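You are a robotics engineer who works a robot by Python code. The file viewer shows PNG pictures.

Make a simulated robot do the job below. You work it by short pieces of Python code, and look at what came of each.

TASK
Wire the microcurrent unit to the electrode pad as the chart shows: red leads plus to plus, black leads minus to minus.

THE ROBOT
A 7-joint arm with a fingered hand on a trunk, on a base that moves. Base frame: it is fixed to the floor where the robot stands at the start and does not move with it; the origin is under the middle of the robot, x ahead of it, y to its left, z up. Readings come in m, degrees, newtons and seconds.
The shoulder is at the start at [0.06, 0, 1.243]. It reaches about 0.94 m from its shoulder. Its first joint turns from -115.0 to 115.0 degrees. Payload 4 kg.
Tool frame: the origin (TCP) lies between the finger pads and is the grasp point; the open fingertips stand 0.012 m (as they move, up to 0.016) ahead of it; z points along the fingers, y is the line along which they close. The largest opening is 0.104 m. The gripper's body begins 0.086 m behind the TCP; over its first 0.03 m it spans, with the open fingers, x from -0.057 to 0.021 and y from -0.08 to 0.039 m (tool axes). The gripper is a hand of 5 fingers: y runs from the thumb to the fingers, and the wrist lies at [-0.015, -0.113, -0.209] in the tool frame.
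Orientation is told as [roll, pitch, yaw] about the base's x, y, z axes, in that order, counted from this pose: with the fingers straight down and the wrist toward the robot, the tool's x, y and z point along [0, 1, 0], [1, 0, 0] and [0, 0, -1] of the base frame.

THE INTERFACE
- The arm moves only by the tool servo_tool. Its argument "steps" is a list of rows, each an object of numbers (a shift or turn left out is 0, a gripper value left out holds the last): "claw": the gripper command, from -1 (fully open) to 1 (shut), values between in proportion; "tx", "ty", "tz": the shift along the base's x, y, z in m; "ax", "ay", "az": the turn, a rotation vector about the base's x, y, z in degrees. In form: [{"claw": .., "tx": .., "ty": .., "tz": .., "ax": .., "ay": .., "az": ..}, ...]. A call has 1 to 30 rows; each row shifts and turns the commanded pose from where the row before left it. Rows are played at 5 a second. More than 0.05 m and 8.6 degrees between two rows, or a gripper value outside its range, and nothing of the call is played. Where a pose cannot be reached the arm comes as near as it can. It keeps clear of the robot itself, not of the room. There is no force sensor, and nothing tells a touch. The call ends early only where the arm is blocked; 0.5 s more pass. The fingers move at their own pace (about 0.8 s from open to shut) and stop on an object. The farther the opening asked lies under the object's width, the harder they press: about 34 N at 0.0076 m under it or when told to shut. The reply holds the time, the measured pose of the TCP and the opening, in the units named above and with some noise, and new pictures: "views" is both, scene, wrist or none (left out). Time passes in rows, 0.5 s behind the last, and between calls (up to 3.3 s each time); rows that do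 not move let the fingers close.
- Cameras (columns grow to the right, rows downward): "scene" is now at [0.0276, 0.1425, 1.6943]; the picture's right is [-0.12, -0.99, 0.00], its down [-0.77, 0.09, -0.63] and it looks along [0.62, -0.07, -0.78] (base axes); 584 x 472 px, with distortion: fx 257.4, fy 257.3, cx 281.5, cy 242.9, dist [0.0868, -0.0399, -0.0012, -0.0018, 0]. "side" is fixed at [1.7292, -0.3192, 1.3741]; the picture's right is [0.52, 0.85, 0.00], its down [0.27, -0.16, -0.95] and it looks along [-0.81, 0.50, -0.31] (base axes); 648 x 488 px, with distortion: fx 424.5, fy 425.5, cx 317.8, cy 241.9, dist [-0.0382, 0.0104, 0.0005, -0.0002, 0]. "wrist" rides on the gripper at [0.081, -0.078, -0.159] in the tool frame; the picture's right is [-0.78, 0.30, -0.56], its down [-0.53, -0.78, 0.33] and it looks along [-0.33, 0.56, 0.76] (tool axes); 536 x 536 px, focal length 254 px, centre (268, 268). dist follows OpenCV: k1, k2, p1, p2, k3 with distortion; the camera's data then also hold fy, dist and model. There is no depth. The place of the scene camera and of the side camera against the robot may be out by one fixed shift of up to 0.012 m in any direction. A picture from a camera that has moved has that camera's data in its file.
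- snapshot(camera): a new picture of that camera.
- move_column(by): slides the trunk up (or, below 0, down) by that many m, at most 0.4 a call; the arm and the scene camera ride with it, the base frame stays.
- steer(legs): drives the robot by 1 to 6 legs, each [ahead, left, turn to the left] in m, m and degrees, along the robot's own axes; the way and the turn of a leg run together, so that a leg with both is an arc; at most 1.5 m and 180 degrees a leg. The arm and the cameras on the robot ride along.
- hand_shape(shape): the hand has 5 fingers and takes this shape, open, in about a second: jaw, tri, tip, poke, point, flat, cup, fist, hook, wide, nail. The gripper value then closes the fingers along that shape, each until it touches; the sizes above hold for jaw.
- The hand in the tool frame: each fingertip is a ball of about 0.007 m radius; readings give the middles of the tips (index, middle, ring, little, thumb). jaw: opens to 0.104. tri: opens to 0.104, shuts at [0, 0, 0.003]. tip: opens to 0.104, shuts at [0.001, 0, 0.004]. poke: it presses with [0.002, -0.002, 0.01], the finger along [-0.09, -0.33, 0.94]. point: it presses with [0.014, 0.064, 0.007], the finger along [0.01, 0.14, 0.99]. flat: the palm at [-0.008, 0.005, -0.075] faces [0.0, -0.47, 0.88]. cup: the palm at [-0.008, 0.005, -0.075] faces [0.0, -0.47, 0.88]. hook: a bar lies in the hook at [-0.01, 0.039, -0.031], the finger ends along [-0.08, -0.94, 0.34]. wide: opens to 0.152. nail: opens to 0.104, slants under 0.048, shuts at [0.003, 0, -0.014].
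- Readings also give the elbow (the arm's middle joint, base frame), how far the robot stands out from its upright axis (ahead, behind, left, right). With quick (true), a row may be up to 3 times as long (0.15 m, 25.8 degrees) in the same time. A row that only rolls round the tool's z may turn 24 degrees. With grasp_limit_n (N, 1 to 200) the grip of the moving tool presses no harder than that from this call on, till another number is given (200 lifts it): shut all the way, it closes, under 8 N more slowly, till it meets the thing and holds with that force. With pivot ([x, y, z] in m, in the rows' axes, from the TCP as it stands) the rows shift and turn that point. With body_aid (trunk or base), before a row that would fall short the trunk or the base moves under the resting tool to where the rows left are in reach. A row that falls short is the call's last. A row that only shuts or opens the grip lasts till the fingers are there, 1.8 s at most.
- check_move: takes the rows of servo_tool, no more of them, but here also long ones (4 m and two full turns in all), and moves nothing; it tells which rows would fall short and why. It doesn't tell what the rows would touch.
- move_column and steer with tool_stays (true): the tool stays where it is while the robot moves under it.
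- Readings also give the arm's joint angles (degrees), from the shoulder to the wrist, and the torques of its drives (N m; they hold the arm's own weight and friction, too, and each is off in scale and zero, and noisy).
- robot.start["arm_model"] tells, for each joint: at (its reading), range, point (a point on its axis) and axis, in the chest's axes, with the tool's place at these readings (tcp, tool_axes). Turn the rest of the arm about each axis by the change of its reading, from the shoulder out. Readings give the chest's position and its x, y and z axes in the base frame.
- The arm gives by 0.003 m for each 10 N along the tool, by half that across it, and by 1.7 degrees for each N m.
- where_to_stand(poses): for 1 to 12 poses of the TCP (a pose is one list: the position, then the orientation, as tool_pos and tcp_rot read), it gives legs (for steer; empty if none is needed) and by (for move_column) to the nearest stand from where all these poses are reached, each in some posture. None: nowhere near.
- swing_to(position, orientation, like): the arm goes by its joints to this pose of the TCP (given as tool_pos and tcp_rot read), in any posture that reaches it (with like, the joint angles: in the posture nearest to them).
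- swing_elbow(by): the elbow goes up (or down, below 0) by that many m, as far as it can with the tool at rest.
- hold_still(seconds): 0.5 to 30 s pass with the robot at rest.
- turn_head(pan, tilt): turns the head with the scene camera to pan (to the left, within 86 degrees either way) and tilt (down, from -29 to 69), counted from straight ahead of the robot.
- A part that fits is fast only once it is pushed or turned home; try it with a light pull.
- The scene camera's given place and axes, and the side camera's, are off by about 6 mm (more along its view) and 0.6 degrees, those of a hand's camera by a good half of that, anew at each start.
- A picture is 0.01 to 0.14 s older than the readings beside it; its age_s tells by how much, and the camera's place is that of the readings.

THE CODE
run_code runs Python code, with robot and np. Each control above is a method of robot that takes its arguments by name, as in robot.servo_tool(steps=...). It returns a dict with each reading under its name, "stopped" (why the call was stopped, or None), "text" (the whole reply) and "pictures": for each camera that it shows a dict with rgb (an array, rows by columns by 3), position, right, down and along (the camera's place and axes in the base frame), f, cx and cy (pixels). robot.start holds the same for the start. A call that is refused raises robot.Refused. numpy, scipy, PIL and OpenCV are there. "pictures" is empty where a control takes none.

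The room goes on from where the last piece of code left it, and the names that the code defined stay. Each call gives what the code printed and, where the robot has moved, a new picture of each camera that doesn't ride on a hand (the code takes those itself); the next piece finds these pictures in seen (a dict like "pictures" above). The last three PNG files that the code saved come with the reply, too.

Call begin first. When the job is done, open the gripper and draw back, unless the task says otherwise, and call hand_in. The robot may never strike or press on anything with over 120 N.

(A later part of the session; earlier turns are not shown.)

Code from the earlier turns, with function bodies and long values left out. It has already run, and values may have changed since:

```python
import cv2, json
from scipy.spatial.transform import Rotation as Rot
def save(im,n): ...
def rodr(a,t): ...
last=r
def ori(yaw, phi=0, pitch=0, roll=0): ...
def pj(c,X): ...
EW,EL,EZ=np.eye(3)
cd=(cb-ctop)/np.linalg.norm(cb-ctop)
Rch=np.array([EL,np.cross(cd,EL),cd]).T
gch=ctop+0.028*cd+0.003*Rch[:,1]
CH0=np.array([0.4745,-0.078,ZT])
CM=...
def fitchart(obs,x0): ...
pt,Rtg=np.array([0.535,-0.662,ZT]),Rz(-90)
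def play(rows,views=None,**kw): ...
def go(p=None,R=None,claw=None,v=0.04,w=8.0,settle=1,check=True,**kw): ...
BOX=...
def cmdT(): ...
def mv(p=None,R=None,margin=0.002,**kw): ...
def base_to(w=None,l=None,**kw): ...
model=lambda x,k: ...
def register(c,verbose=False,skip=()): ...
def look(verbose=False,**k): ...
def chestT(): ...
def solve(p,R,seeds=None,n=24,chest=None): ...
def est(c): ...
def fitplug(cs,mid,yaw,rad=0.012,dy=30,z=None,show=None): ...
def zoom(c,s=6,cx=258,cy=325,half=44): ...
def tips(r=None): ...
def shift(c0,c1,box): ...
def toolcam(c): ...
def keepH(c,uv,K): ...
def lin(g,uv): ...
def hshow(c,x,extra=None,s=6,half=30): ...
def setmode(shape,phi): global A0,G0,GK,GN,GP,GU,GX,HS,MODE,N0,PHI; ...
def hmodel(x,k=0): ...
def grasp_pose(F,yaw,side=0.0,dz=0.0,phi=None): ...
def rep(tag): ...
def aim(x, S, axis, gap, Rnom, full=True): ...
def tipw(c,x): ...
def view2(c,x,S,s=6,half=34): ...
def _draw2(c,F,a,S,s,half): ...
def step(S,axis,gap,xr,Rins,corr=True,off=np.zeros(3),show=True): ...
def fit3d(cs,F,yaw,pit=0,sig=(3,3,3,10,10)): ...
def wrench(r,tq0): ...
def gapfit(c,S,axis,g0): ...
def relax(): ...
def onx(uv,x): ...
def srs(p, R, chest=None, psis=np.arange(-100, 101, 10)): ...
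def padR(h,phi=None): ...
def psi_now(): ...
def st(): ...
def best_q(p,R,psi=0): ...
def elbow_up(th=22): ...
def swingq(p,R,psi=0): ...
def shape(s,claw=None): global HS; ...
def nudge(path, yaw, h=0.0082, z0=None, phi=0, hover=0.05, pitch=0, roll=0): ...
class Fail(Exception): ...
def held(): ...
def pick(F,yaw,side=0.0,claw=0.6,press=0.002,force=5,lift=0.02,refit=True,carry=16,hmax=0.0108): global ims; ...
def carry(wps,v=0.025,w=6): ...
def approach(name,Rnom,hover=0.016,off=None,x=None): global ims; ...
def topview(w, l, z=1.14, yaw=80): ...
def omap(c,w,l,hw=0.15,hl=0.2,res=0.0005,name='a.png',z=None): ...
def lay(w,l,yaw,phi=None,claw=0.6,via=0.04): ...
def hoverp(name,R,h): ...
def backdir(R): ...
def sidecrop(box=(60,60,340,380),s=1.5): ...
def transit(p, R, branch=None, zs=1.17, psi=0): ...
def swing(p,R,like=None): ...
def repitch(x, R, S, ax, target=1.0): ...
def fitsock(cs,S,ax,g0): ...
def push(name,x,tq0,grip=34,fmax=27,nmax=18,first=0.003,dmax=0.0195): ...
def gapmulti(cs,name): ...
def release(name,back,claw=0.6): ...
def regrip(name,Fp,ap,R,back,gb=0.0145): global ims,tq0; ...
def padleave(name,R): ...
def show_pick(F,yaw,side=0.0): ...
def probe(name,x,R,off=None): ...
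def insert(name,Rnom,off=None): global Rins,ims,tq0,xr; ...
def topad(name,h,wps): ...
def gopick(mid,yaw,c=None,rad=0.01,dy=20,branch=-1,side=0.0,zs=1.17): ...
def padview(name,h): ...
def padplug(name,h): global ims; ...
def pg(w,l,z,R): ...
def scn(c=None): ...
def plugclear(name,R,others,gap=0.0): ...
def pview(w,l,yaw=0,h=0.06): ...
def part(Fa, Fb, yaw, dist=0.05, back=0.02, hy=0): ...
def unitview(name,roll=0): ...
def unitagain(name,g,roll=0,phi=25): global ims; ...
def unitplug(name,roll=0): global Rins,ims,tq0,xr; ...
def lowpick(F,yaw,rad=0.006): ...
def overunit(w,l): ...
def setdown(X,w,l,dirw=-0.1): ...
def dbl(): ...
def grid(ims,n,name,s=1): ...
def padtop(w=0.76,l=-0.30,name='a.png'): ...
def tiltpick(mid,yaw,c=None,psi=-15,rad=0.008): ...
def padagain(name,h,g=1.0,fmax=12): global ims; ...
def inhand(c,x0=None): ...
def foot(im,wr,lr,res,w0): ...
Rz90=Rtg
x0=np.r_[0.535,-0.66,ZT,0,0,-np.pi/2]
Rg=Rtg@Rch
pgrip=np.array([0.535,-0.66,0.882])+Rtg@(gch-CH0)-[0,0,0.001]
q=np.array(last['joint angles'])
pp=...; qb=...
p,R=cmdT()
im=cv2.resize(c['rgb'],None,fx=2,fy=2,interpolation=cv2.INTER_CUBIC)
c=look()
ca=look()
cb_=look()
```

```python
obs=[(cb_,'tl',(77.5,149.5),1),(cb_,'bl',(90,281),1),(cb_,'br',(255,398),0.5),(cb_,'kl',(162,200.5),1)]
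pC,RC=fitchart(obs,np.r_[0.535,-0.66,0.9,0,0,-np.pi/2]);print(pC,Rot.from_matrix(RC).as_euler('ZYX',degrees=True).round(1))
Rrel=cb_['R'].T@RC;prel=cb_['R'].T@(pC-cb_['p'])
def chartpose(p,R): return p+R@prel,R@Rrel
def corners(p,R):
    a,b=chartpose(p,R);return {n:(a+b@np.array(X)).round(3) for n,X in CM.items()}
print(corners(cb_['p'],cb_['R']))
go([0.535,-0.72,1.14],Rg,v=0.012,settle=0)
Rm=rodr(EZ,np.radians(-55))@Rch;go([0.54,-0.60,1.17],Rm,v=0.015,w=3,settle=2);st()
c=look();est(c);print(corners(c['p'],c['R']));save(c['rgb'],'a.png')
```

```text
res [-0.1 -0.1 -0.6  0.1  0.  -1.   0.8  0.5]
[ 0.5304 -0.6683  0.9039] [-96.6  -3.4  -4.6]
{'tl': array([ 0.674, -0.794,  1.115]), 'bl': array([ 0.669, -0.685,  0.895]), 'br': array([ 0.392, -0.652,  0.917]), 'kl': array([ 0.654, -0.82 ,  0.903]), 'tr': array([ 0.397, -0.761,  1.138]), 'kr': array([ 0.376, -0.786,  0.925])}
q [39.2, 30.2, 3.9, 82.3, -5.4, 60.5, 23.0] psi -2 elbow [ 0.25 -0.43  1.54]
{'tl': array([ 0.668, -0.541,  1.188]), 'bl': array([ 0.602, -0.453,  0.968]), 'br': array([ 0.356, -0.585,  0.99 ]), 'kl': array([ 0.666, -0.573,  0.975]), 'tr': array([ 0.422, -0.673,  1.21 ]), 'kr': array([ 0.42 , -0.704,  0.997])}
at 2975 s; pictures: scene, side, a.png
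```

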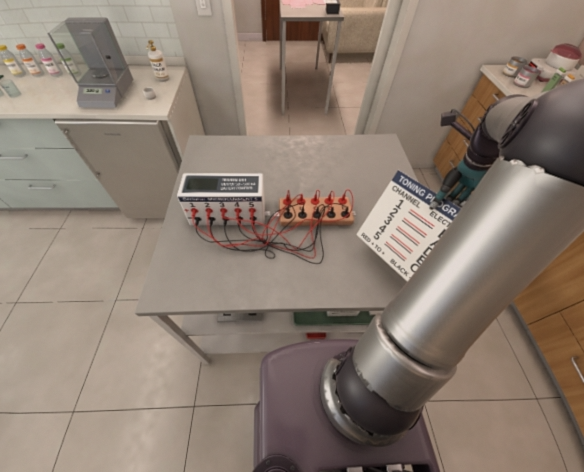

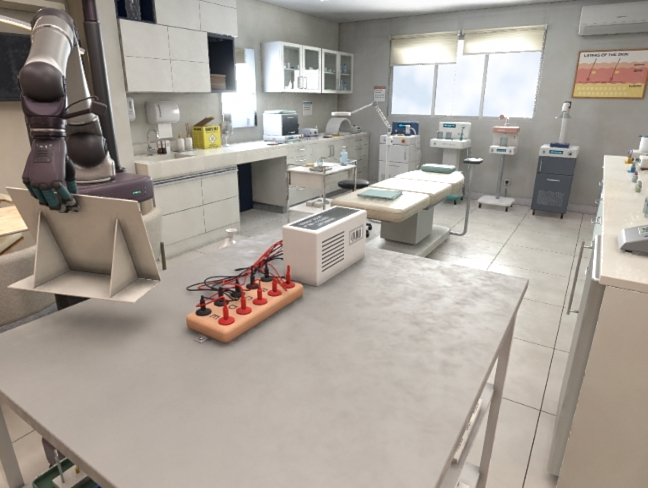

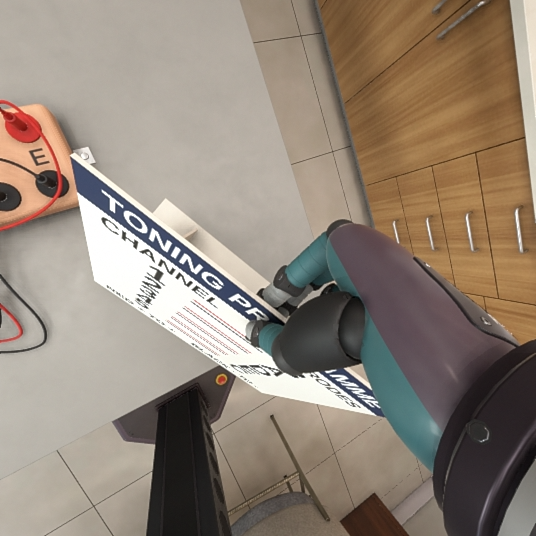

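```python
def toolfor(pc_,Rc2=np.eye(3)):
    R=Rc2@Rrel.T;return np.array(pc_)-R@prel,R
p,R=toolfor([0.43,-0.43,0.975],rodr(EZ,np.radians(-15)));go(p,R,v=0.015,w=3);st()
base_to(l=-0.17,w=0.058,tool_stays=True);st()
p,R=toolfor([0.415,-0.078,0.96]);go(p,R,v=0.02,w=3,settle=2);st()
p,R=toolfor([0.41,-0.078,0.915]);go(p,R,v=0.01,w=3,settle=2)
c=look();est(c);print(corners(c['p'],c['R']))
im=cv2.resize(c['rgb'],None,fx=2,fy=2,interpolation=cv2.INTER_CUBIC)
for n,X in corners(c['p'],c['R']).items():
    u=pj(c,X)[0];cv2.drawMarker(im,(int(u[0]*2+0.5),int(u[1]*2+0.5)),(0,255,0),cv2.MARKER_CROSS,14,1)
save(im,'a.png')
```

```text
q [38.6, 25.9, 20.2, 92.2, -3.2, 59.1, -8.8] psi -9 elbow [ 0.24 -0.42  1.55]
base [ 0.0579 -0.172   1.239 ] 27.2
q [49.2, 37.8, 16.1, 73.2, -3.2, 67.7, -25.1] psi -10 elbow [ 0.26 -0.33  1.52]
q [15.2, 23.5, 26.7, 99.5, -7.4, 53.6, 8.6] psi -11 elbow [ 0.25 -0.2   1.56]
{'tl': array([0.53 , 0.064, 1.132]), 'bl': array([0.411, 0.065, 0.917]), 'br': array([ 0.409, -0.215,  0.917]), 'kl': array([0.547, 0.064, 0.918]), 'tr': array([ 0.529, -0.216,  1.132]), 'kr': array([ 0.545, -0.216,  0.918])}
at 2990 s; pictures: scene, side, a.png
```

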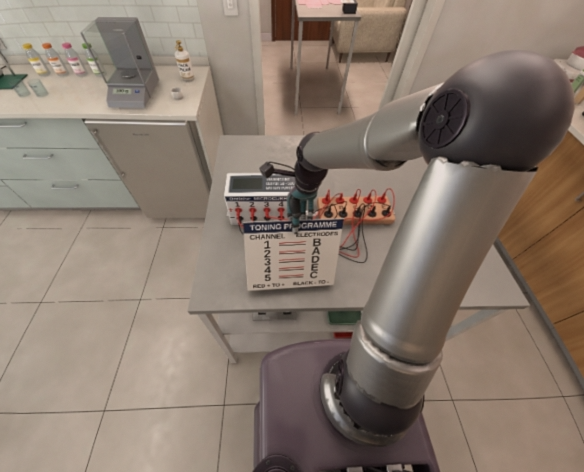

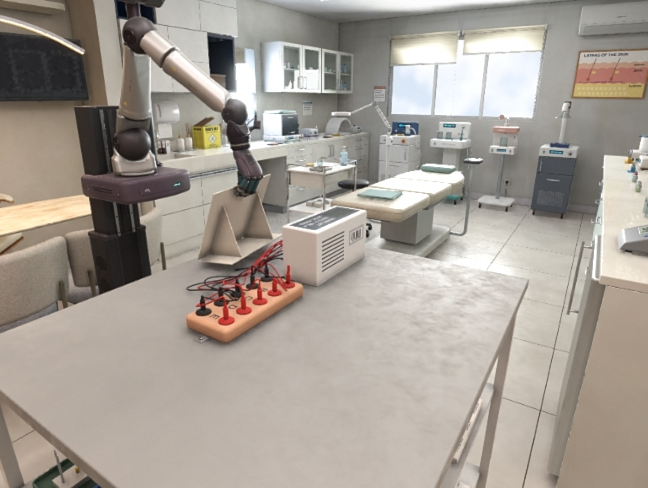

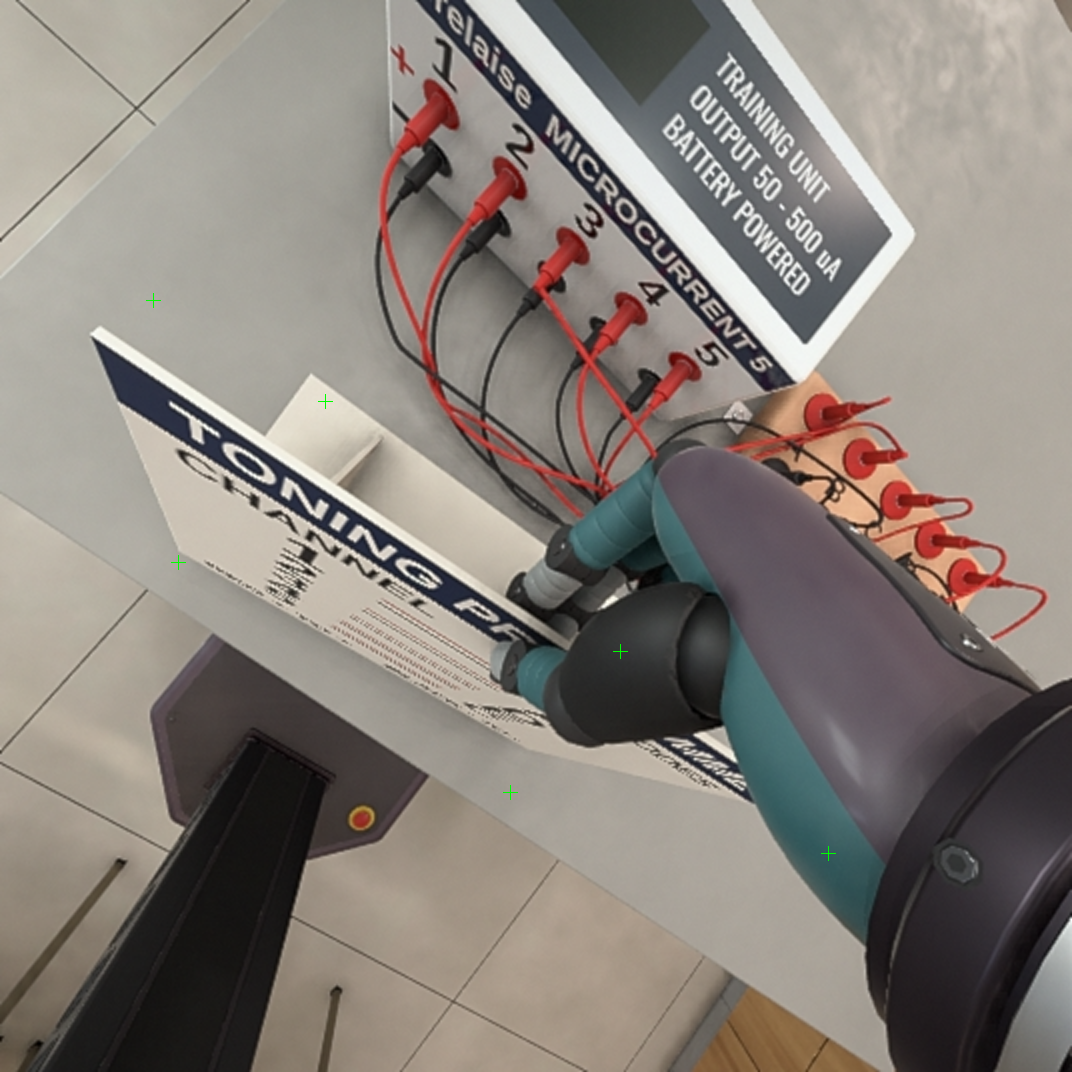

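```python
def refit(c,pts):
    global Rrel,prel
    a,b=chartpose(c['p'],c['R'])
    pC,RC=fitchart([(c,n,(u/2-0.25,v/2-0.25),w) for n,(u,v,w) in pts.items()],np.r_[a,Rot.from_matrix(b).as_rotvec()]);print(pC,Rot.from_matrix(RC).as_euler('ZYX',degrees=True).round(1))
    Rrel=c['R'].T@RC;prel=c['R'].T@(pC-c['p']);print(corners(c['p'],c['R']))
def chshow():
    c=look();est(c);im=cv2.resize(c['rgb'],None,fx=2,fy=2,interpolation=cv2.INTER_CUBIC)
    for n,X in corners(c['p'],c['R']).items():
        u=pj(c,X)[0];cv2.drawMarker(im,(int(u[0]*2+0.5),int(u[1]*2+0.5)),(0,255,0),cv2.MARKER_CROSS,14,1)
    save(im,'a.png');return c
refit(c,dict(tl=(97,328,1),bl=(179,552,1),br=(525,748,0.5),kl=(312,376,1)))
p,R=toolfor([0.415,-0.078,0.90]);go(p,R,v=0.006,w=2,settle=3)
c=chshow();save(sidecrop((180,160,320,300),4),'b.png')
```

```text
res [ 0.   0.   0.2 -0.2  0.2  0.5 -0.4 -0.1]
[ 0.4279 -0.0713  0.9104] [ 3.8 -5.5  3.6]
{'tl': array([0.518, 0.061, 1.146]), 'bl': array([0.418, 0.068, 0.921]), 'br': array([ 0.438, -0.211,  0.904]), 'kl': array([0.553, 0.077, 0.934]), 'tr': array([ 0.538, -0.218,  1.128]), 'kr': array([ 0.573, -0.202,  0.917])}
at 2991 s; pictures: scene, side, a.png, b.png
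```

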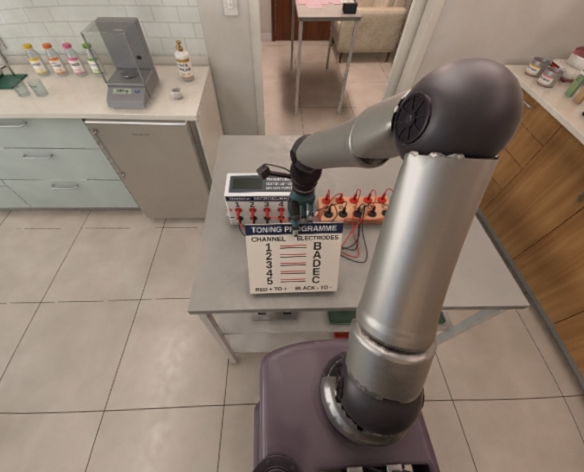

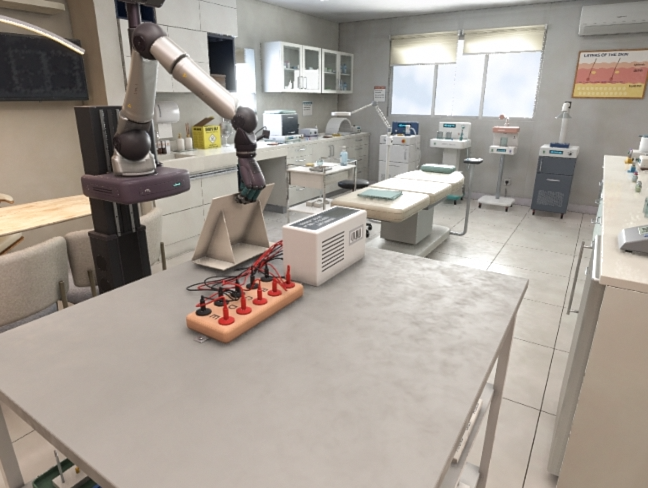

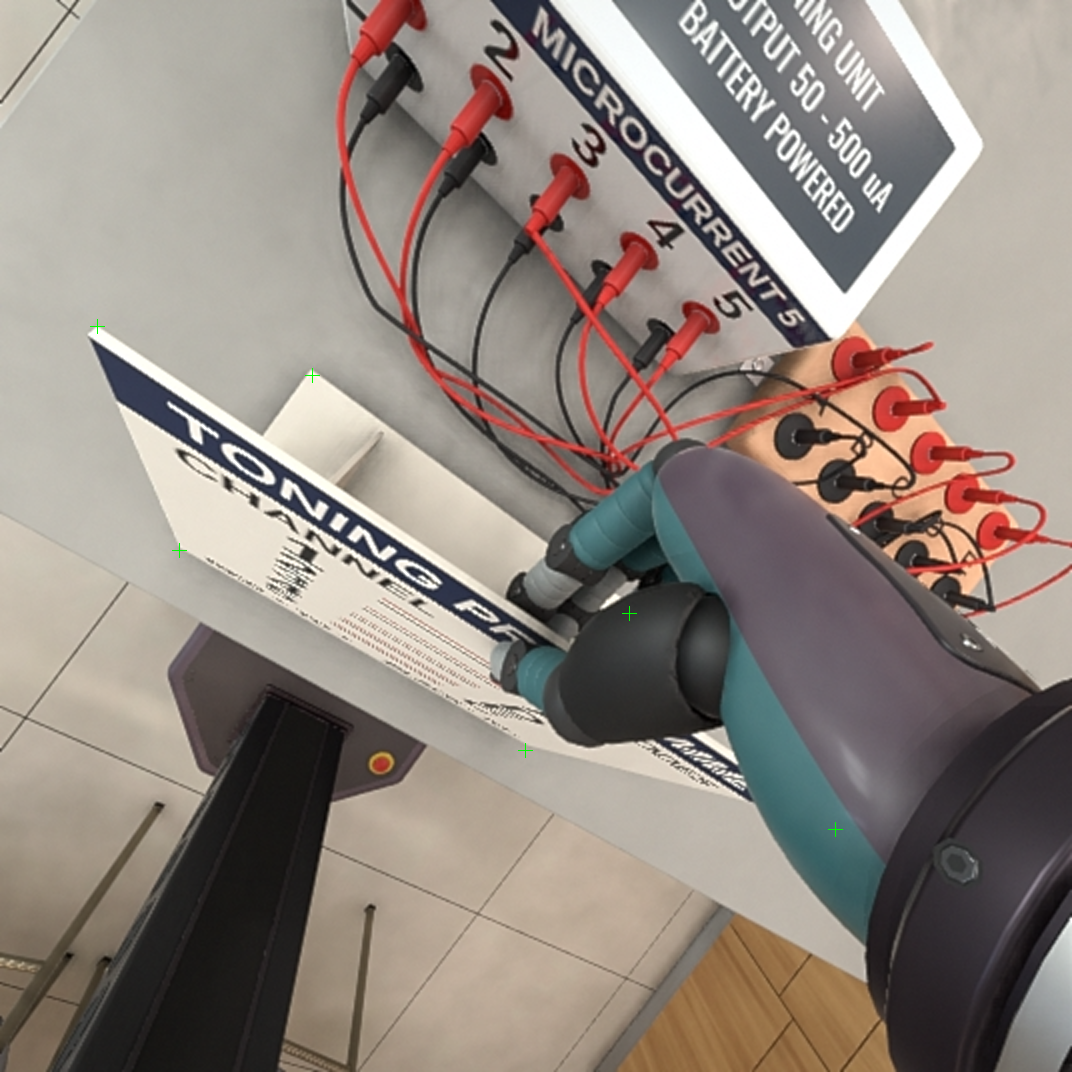

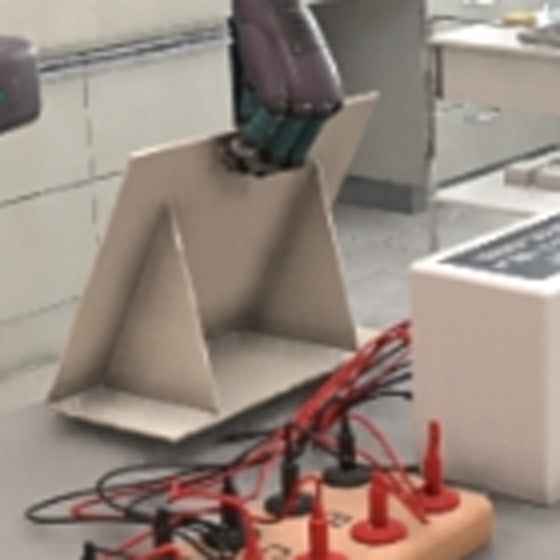

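```python
p,R=toolfor([0.415,-0.078,0.8825]);go(p,R,v=0.004,settle=2);c=look();est(c);print(corners(c['p'],c['R']))
tq=np.array(last['joint torques'])
p,R=toolfor([0.415,-0.078,0.8815]);r=go(p,R,v=0.002,settle=2);print(wrench(r,tq).round(1))
p,R=toolfor([0.456,-0.078,0.8815]);r=go(p,R,v=0.004,settle=2);print(wrench(r,tq).round(1))
c=chshow();print(corners(c['p'],c['R']));save(sidecrop((180,160,320,300),4),'b.png')
```

```text
{'tl': array([0.537, 0.063, 1.1  ]), 'bl': array([0.415, 0.064, 0.887]), 'br': array([ 0.414, -0.216,  0.886]), 'kl': array([0.551, 0.063, 0.886]), 'tr': array([ 0.536, -0.217,  1.1  ]), 'kr': array([ 0.55 , -0.217,  0.885])}
[-0.1 -0.3 -2.4]
[ 1.3 -0.4 -4.6]
{'tl': array([0.577, 0.063, 1.101]), 'bl': array([0.456, 0.063, 0.887]), 'br': array([ 0.456, -0.217,  0.888]), 'kl': array([0.592, 0.063, 0.887]), 'tr': array([ 0.577, -0.217,  1.102]), 'kr': array([ 0.592, -0.217,  0.888])}
at 2996 s; pictures: scene, side, a.png, b.png
```

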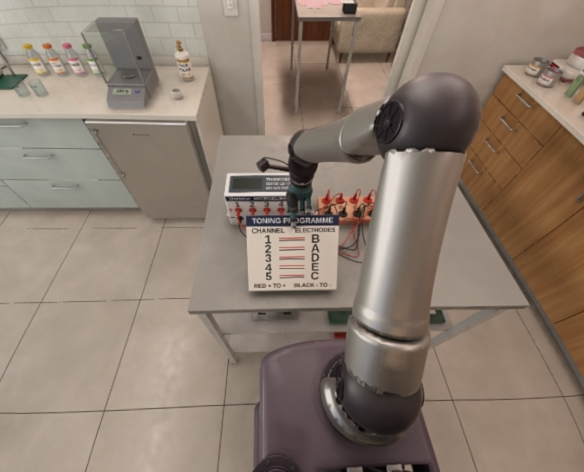

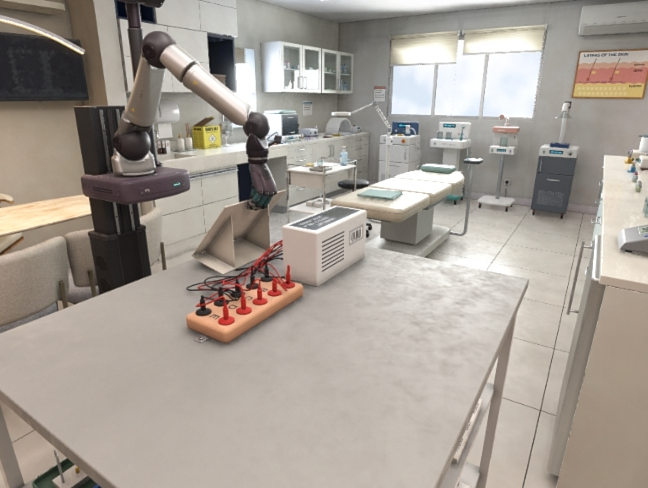

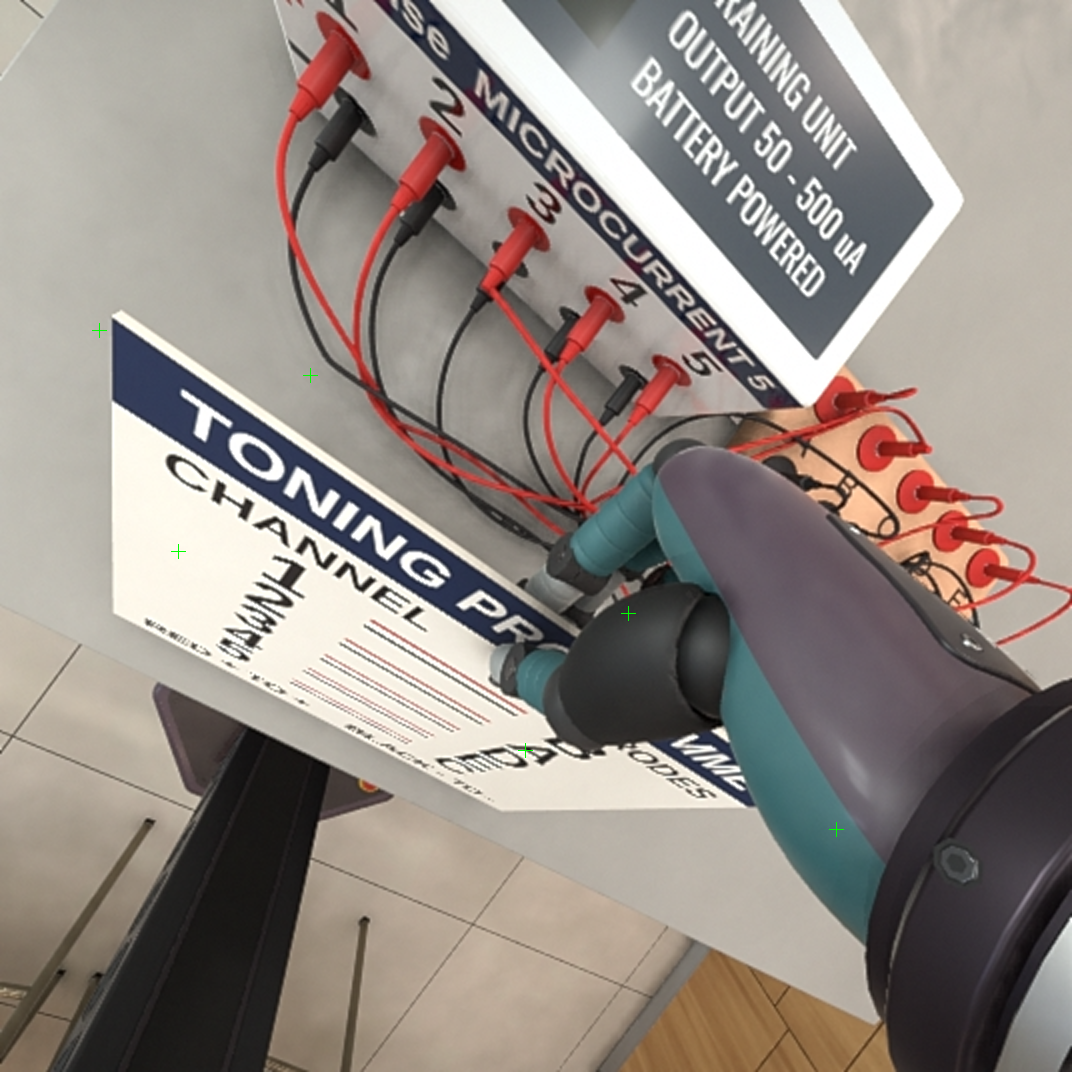

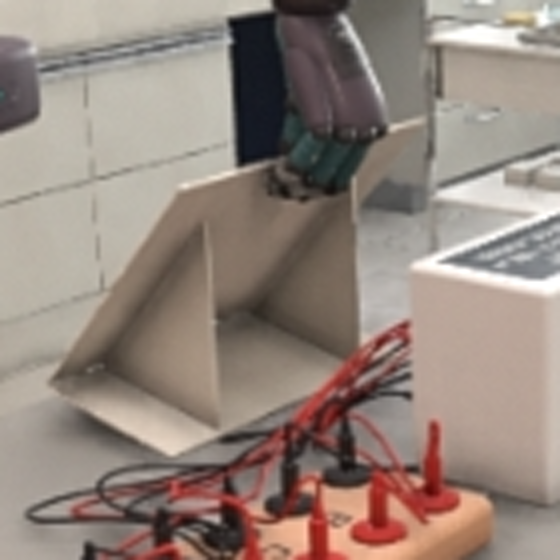

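```python
p,R=toolfor([0.42,-0.078,0.884]);go(p,R,v=0.005,settle=1)
p,R=toolfor([0.42,-0.078,0.902]);go(p,R,v=0.005,settle=3)
c=chshow();print(corners(c['p'],c['R']));save(sidecrop((180,160,320,300),4),'b.png')
```

```text
{'tl': array([0.54 , 0.061, 1.114]), 'bl': array([0.421, 0.062, 0.899]), 'br': array([ 0.42 , -0.218,  0.898]), 'kl': array([0.557, 0.062, 0.9  ]), 'tr': array([ 0.54 , -0.219,  1.113]), 'kr': array([ 0.556, -0.218,  0.899])}
at 3000 s; pictures: scene, side, a.png, b.png
```

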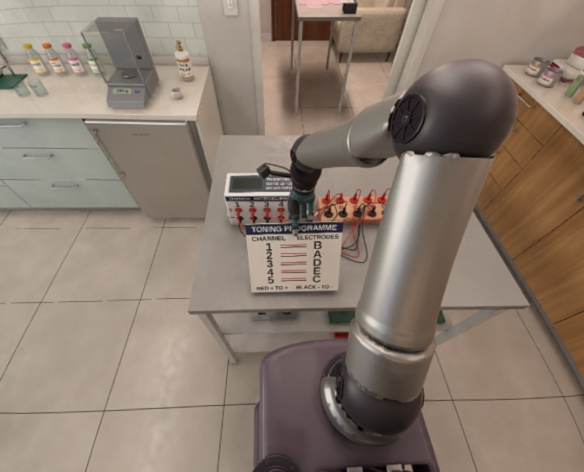

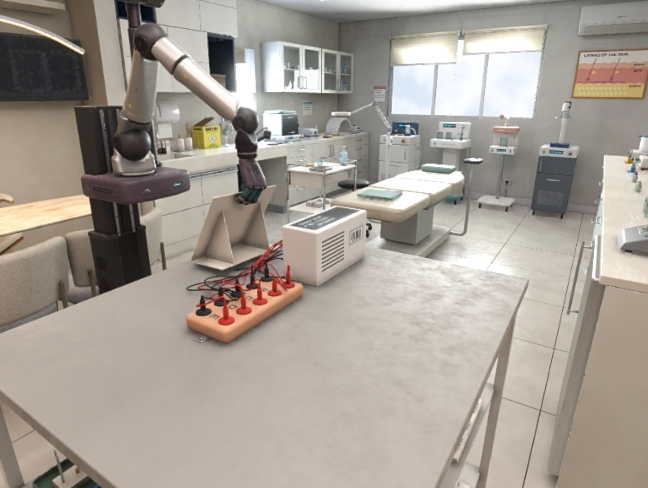

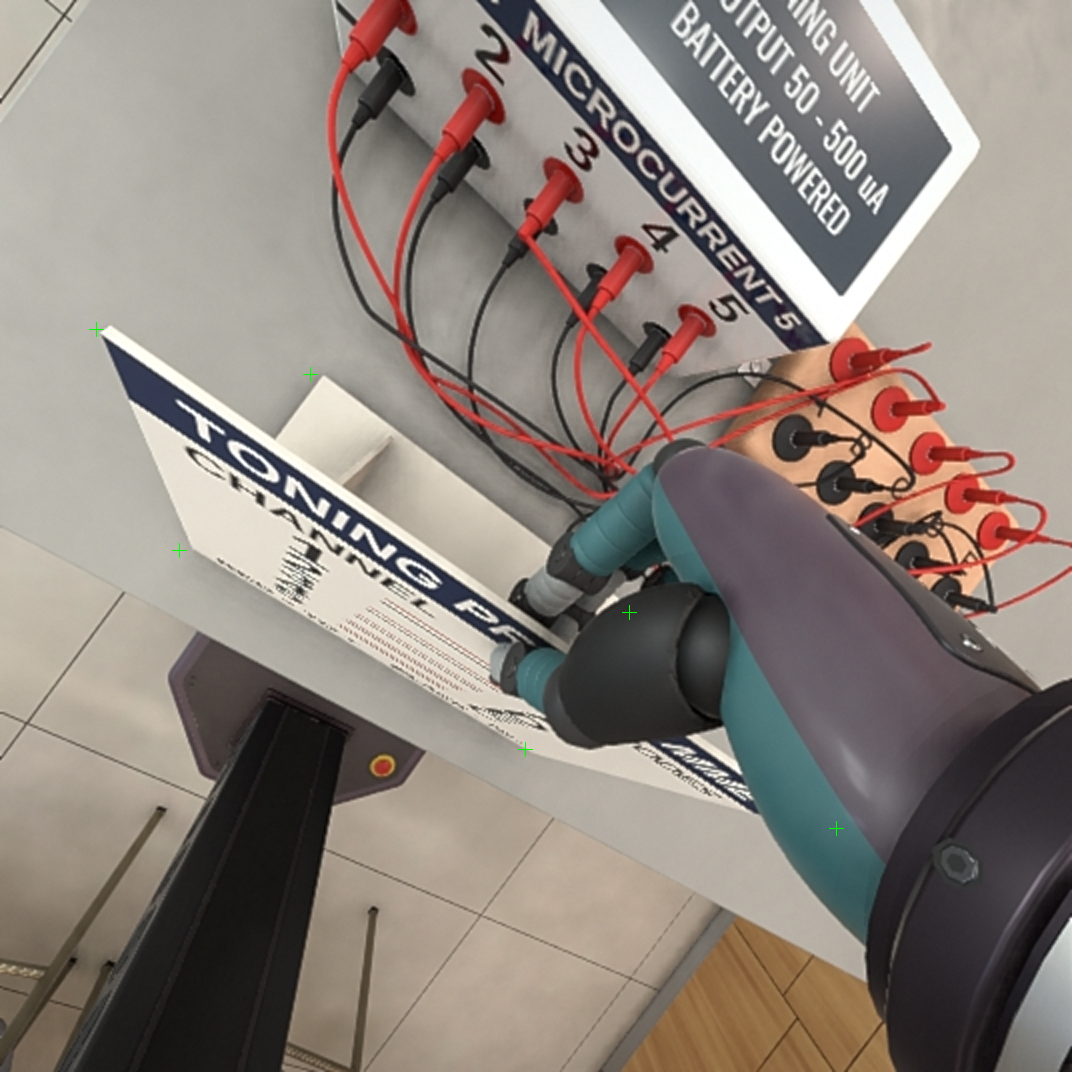

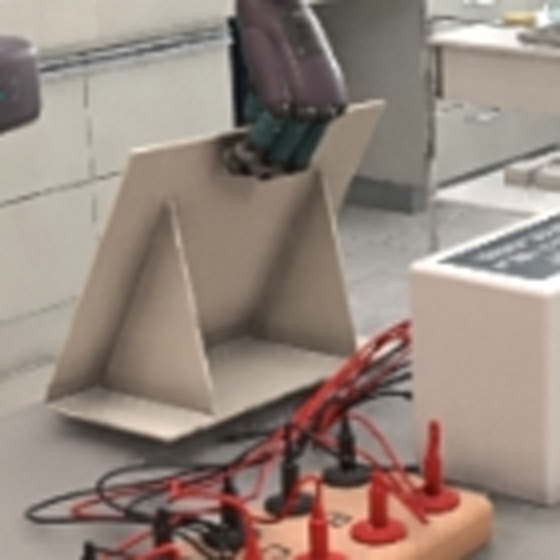

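```python
refit(c,dict(tl=(107,326,1),bl=(188,547,1),br=(534,751,0.5),kl=(322,376,1)))
p,R=toolfor([0.42,-0.078,0.893]);go(p,R,v=0.004,w=2,settle=2);c=look();est(c);tq=np.array(last['joint torques'])
for z in(0.886,0.883,0.881,0.879):
    p,R=toolfor([0.42,-0.078,z]);r=go(p,R,v=0.002,settle=2);f=wrench(r,tq);print(z,f.round(1))
    if f[2]<-2.0:break
save(sidecrop((180,160,320,300),4),'b.png')
c=chshow()
```

```text
res [ 0.  -0.   0.5  0.6 -0.9  0.3 -0.2 -0.6]
[ 0.4232 -0.081   0.8975] [-0.7 -0.9 -0.6]
{'tl': array([0.542, 0.06 , 1.114]), 'bl': array([0.425, 0.059, 0.898]), 'br': array([ 0.421, -0.221,  0.901]), 'kl': array([0.561, 0.057, 0.9  ]), 'tr': array([ 0.538, -0.22 ,  1.117]), 'kr': array([ 0.557, -0.223,  0.903])}
0.886 [-0.7 -0.2  0.3]
0.883 [ 0.1  0.3 -1.7]
0.881 [ 0.  -0.  -5.7]
at 3004 s; pictures: scene, side, b.png, a.png
```

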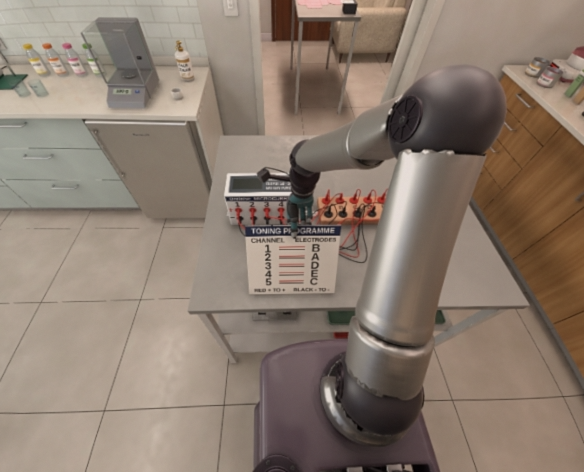

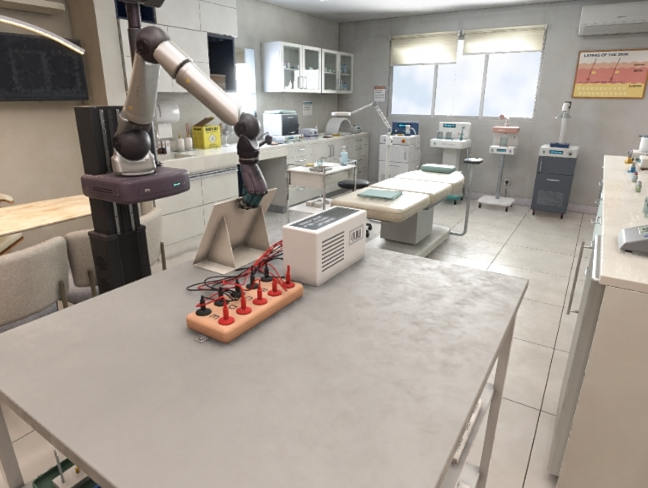

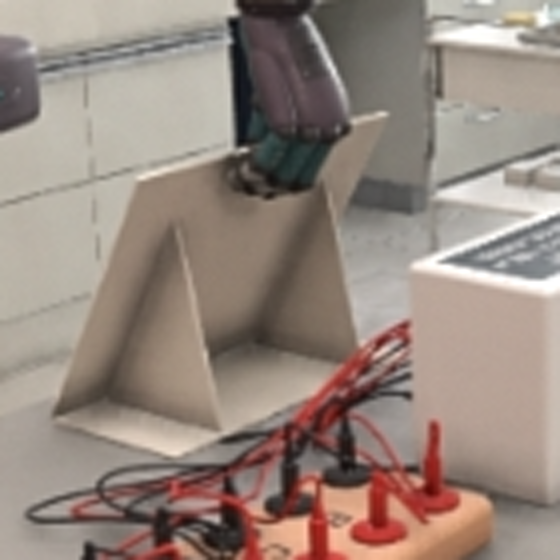

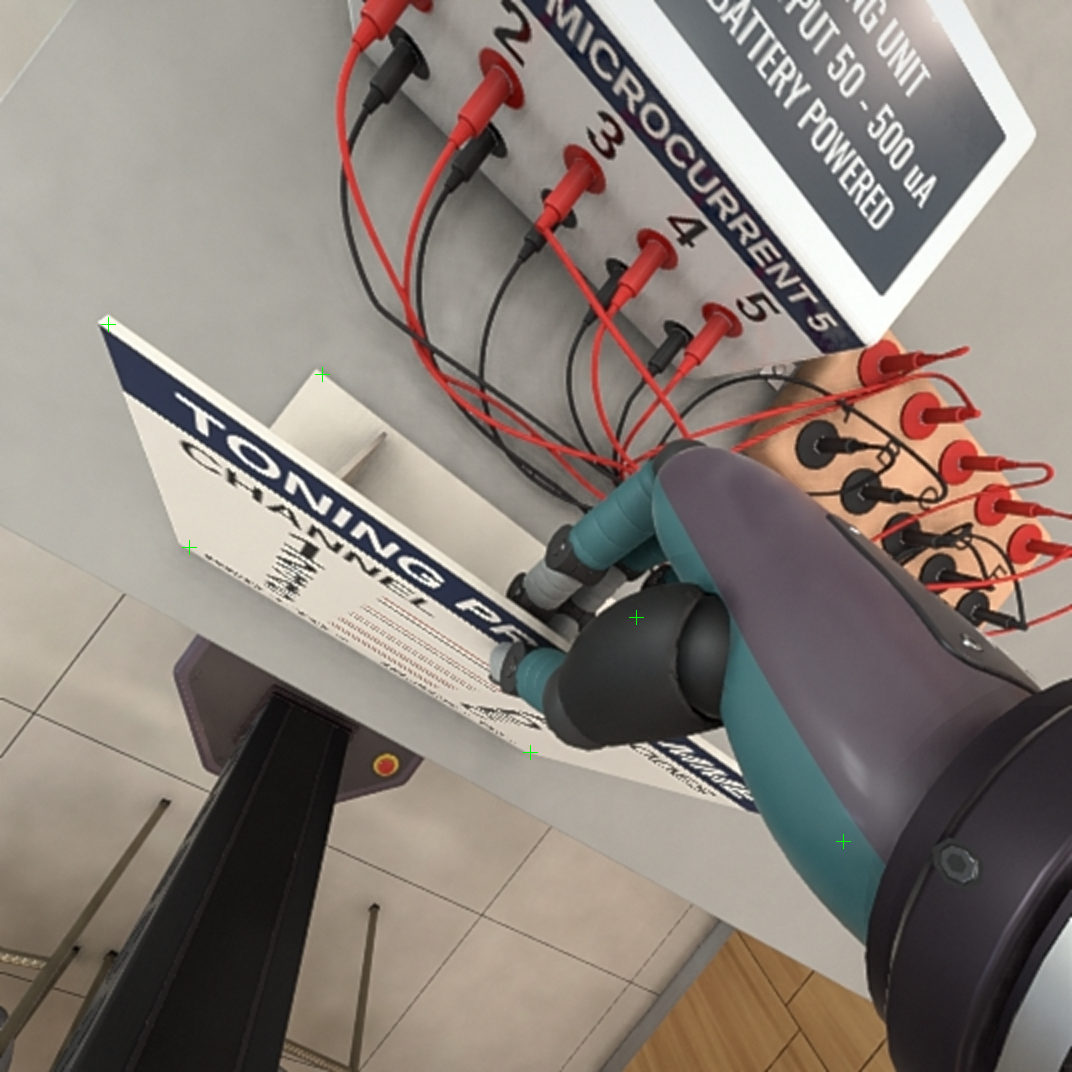

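```python
play([{'claw':0.7},{'tx':0}],grasp_limit_n=5);play([{'claw':0.0},{'tx':0},{'tx':0}]);c=look();est(c)
p,R=cmdT();go(p-0.07*cd,R,v=0.01);p,R=cmdT();go(p+[0,0,0.05],R,v=0.02,settle=2);c=look();est(c);st()
im=cv2.resize(c['rgb'],None,fx=2,fy=2,interpolation=cv2.INTER_CUBIC)
for n,X in CM.items():
    u=pj(c,np.array([0.42,-0.078,0.882])+X)[0];cv2.drawMarker(im,(int(u[0]*2+0.5),int(u[1]*2+0.5)),(0,255,0),cv2.MARKER_CROSS,14,1)
save(im,'a.png')
```

```text
q [9.7, 30.4, 23.3, 84.4, -9.9, 68.0, 13.3] psi -12 elbow [ 0.29 -0.19  1.54]
at 3010 s; pictures: scene, side, a.png
```

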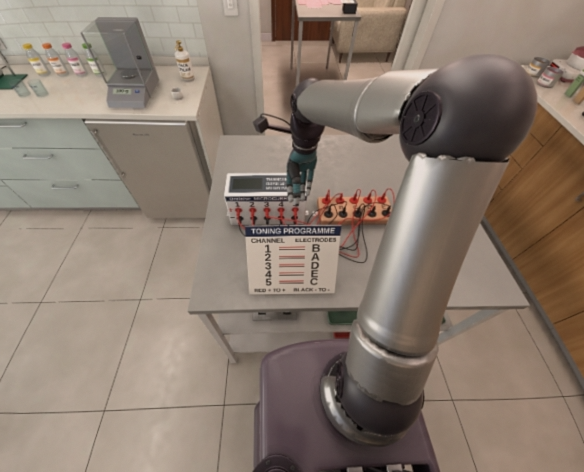

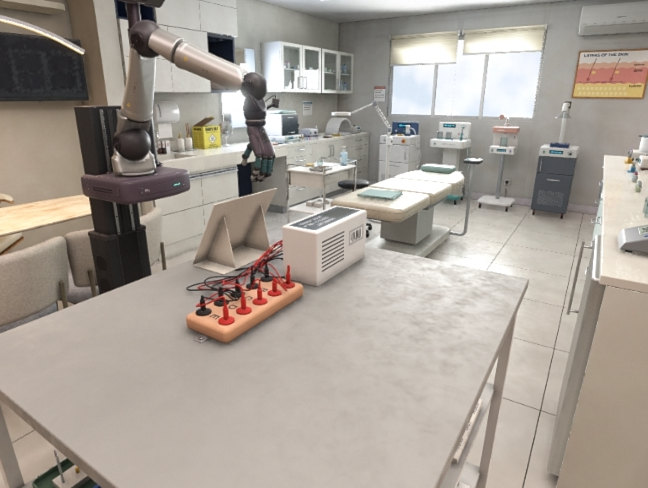

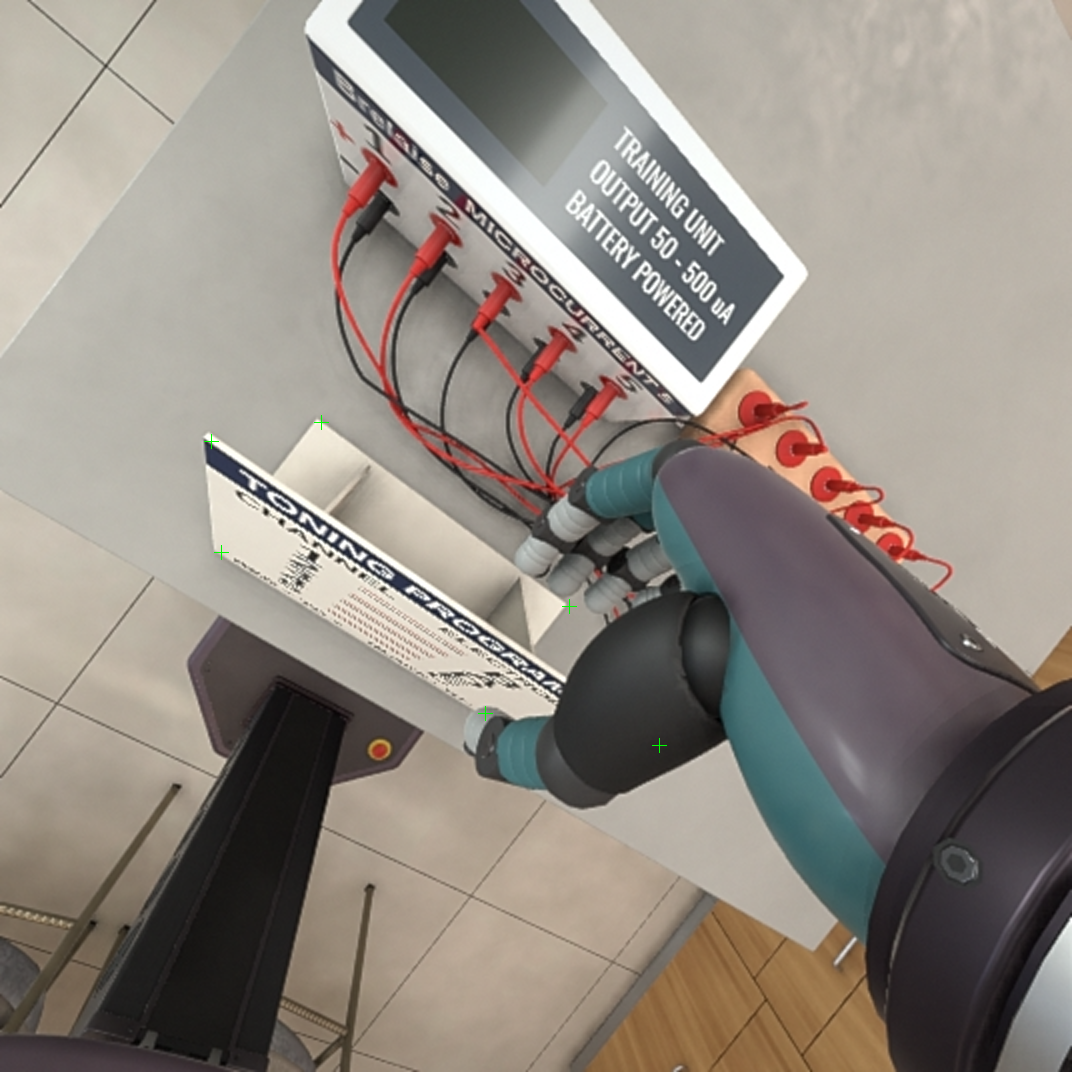

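```python
for i,(a,z) in enumerate([(0.418,0.91),(0.433,0.95),(0.455,1.0),(0.483,1.05),(0.511,1.10)]): BOX['chart%d'%i]=([a,-0.22,0.8],[0.56,0.066,z])
shape('nail',0.3);setmode('nail',25)
base_to(l=-0.28,w=0.058)
R=ori(0,25);pp=pg(0.47,-0.076,1.22,R);swing(pp,R,best_q(pp,R));st()
mv(pg(0.41,-0.076,1.05,R),R,v=0.025);st()
mv(pg(0.398,-0.076,0.93,R),R,v=0.02);c=look();est(c)
mv(pg(0.403,-0.076,0.897,R),R,v=0.008);c=look();est(c);st();save(c['rgb'],'a.png')
```

```text
base [ 0.0583 -0.2786  1.2391] 26.5
q [-47.1, 17.4, 2.6, 104.3, 138.9, -80.9, -15.0] psi -1 elbow [ 0.18 -0.2   1.57]
q [-53.7, 35.0, 3.5, 116.4, 135.0, -62.9, 10.9] psi -2 elbow [ 0.23 -0.11  1.53]
q [-57.9, 60.7, -0.3, 109.7, 127.8, -48.8, 26.7] psi 0 elbow [ 0.27 -0.02  1.41]
at 3025 s; pictures: scene, side, a.png
```

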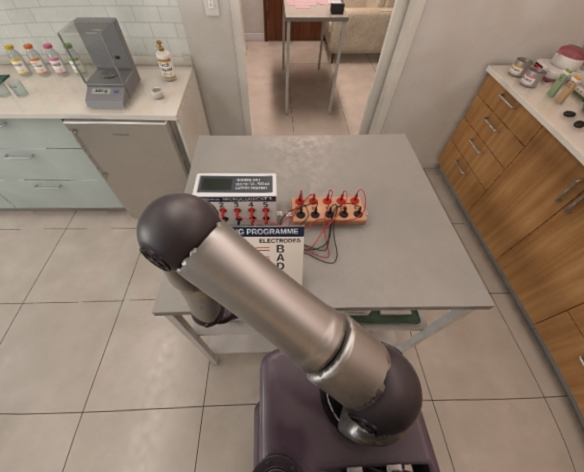

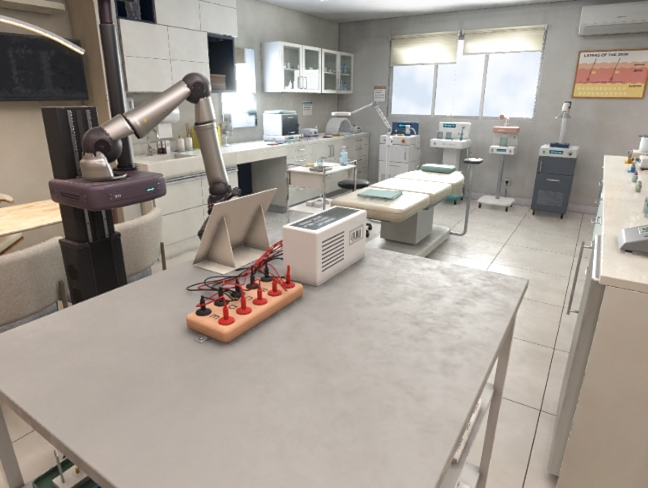

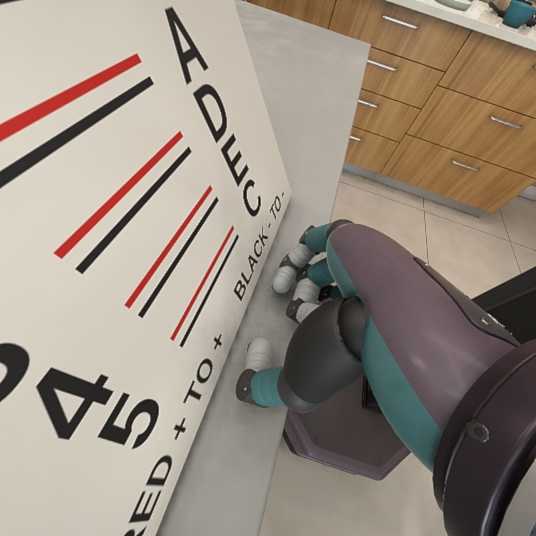

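```python
print(cmdT())
print(CM)
sidecrop((180,160,320,300),4)
```

```text
(array([ 0.405 , -0.0775,  0.8833]), array([[ 0.9053, -0.0004,  0.4248],
       [ 0.0006, -1.    , -0.0021],
       [ 0.4248,  0.0022, -0.9053]]))
{'tl': [0.1205, 0.14, 0.2165], 'bl': [0, 0.14, 0.002], 'br': [0, -0.14, 0.002], 'kl': [0.136, 0.14, 0.002], 'tr': [0.1205, -0.14, 0.2165], 'kr': [0.136, -0.14, 0.002]}
at 3025 s; pictures: none, as the robot has not moved
```

```python
R=ori(0,25)
r=go(pg(0.410,-0.076,0.897,R),R,v=0.003)
tq=np.array(r['joint torques'])
ims=[sidecrop((180,160,320,300),4)]
for w in (0.420,0.428,0.436):
    r=go(pg(w,-0.076,0.897,R),R,v=0.003)
    print(w,wrench(r,tq).round(1),r['stopped'])
ims.append(sidecrop((180,160,320,300),4))
from PIL import Image
Image.fromarray(np.hstack(ims)).save('push1.png')
c=look();Image.fromarray(c['rgb']).save('push1w.png')
```

```text
0.42 [-0.2  0.6  0.9] None
0.428 [ 1.   0.8 -1.1] None
0.436 [ 1.7  0.6 -1.4] None
at 3029 s; pictures: scene, side, push1.png, push1w.png
```

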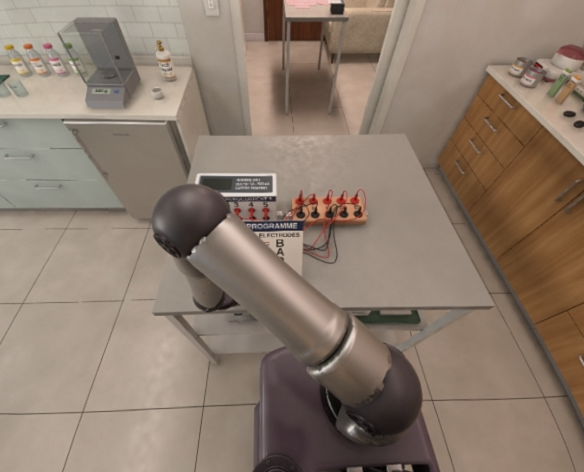

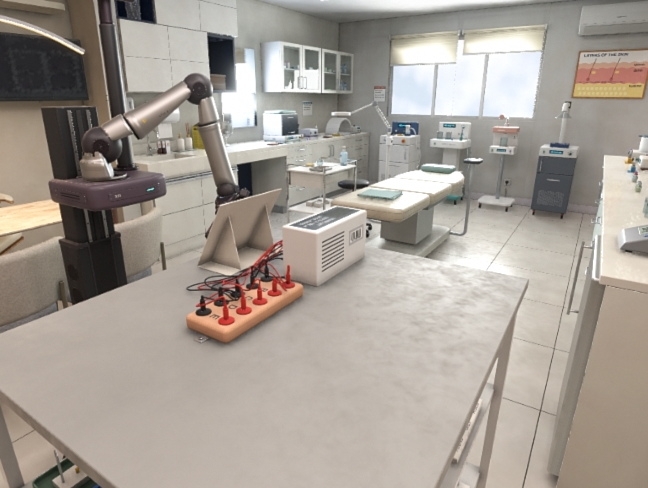

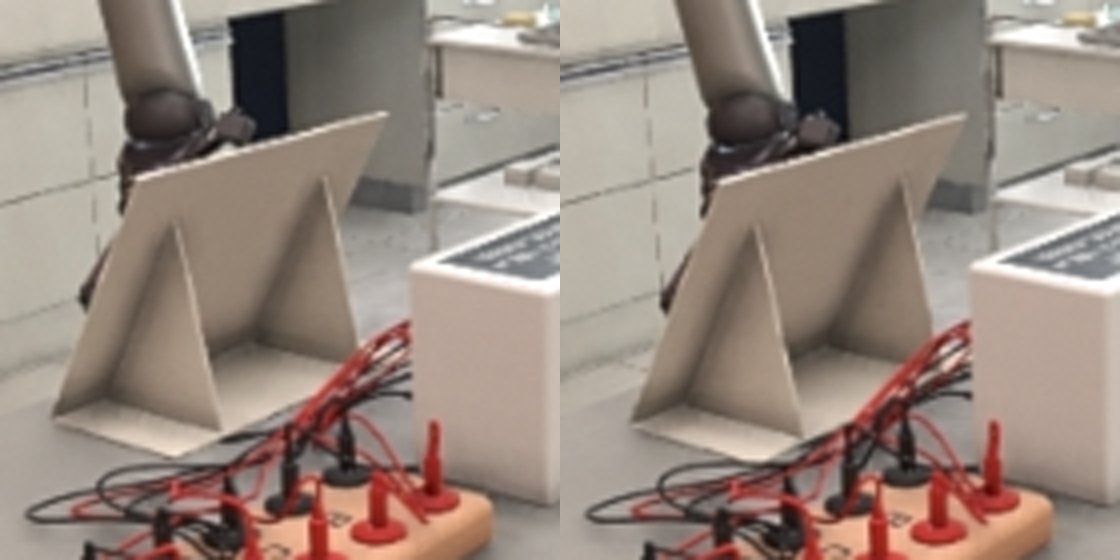

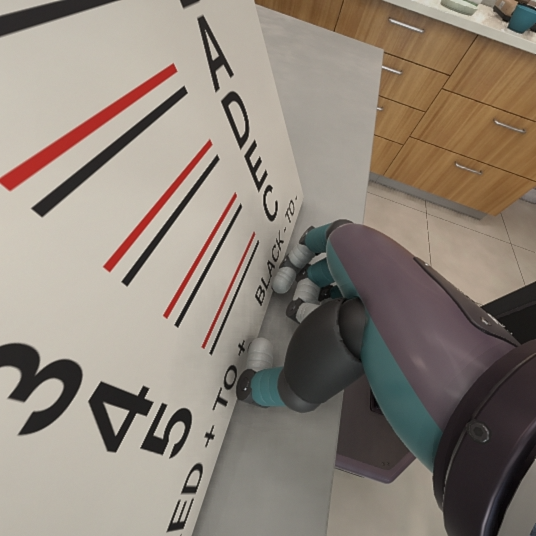

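```python
ims=[sidecrop((180,160,320,300),4)]
for w in (0.443,0.450,0.4565):
    r=go(pg(w,-0.076,0.897,R),R,v=0.003)
    F=wrench(r,tq);print(w,F.round(1),r['stopped'])
    if np.linalg.norm(F)>9: break
ims.append(sidecrop((180,160,320,300),4))
Image.fromarray(np.hstack(ims)).save('push1.png')
c=look();Image.fromarray(c['rgb']).save('push1w.png')
```

```text
0.443 [ 1.4  0.4 -0.4] None
0.45 [1.  0.6 0.1] None
0.4565 [ 1.9  0.8 -1. ] None
at 3032 s; pictures: scene, side, push1.png, push1w.png
```

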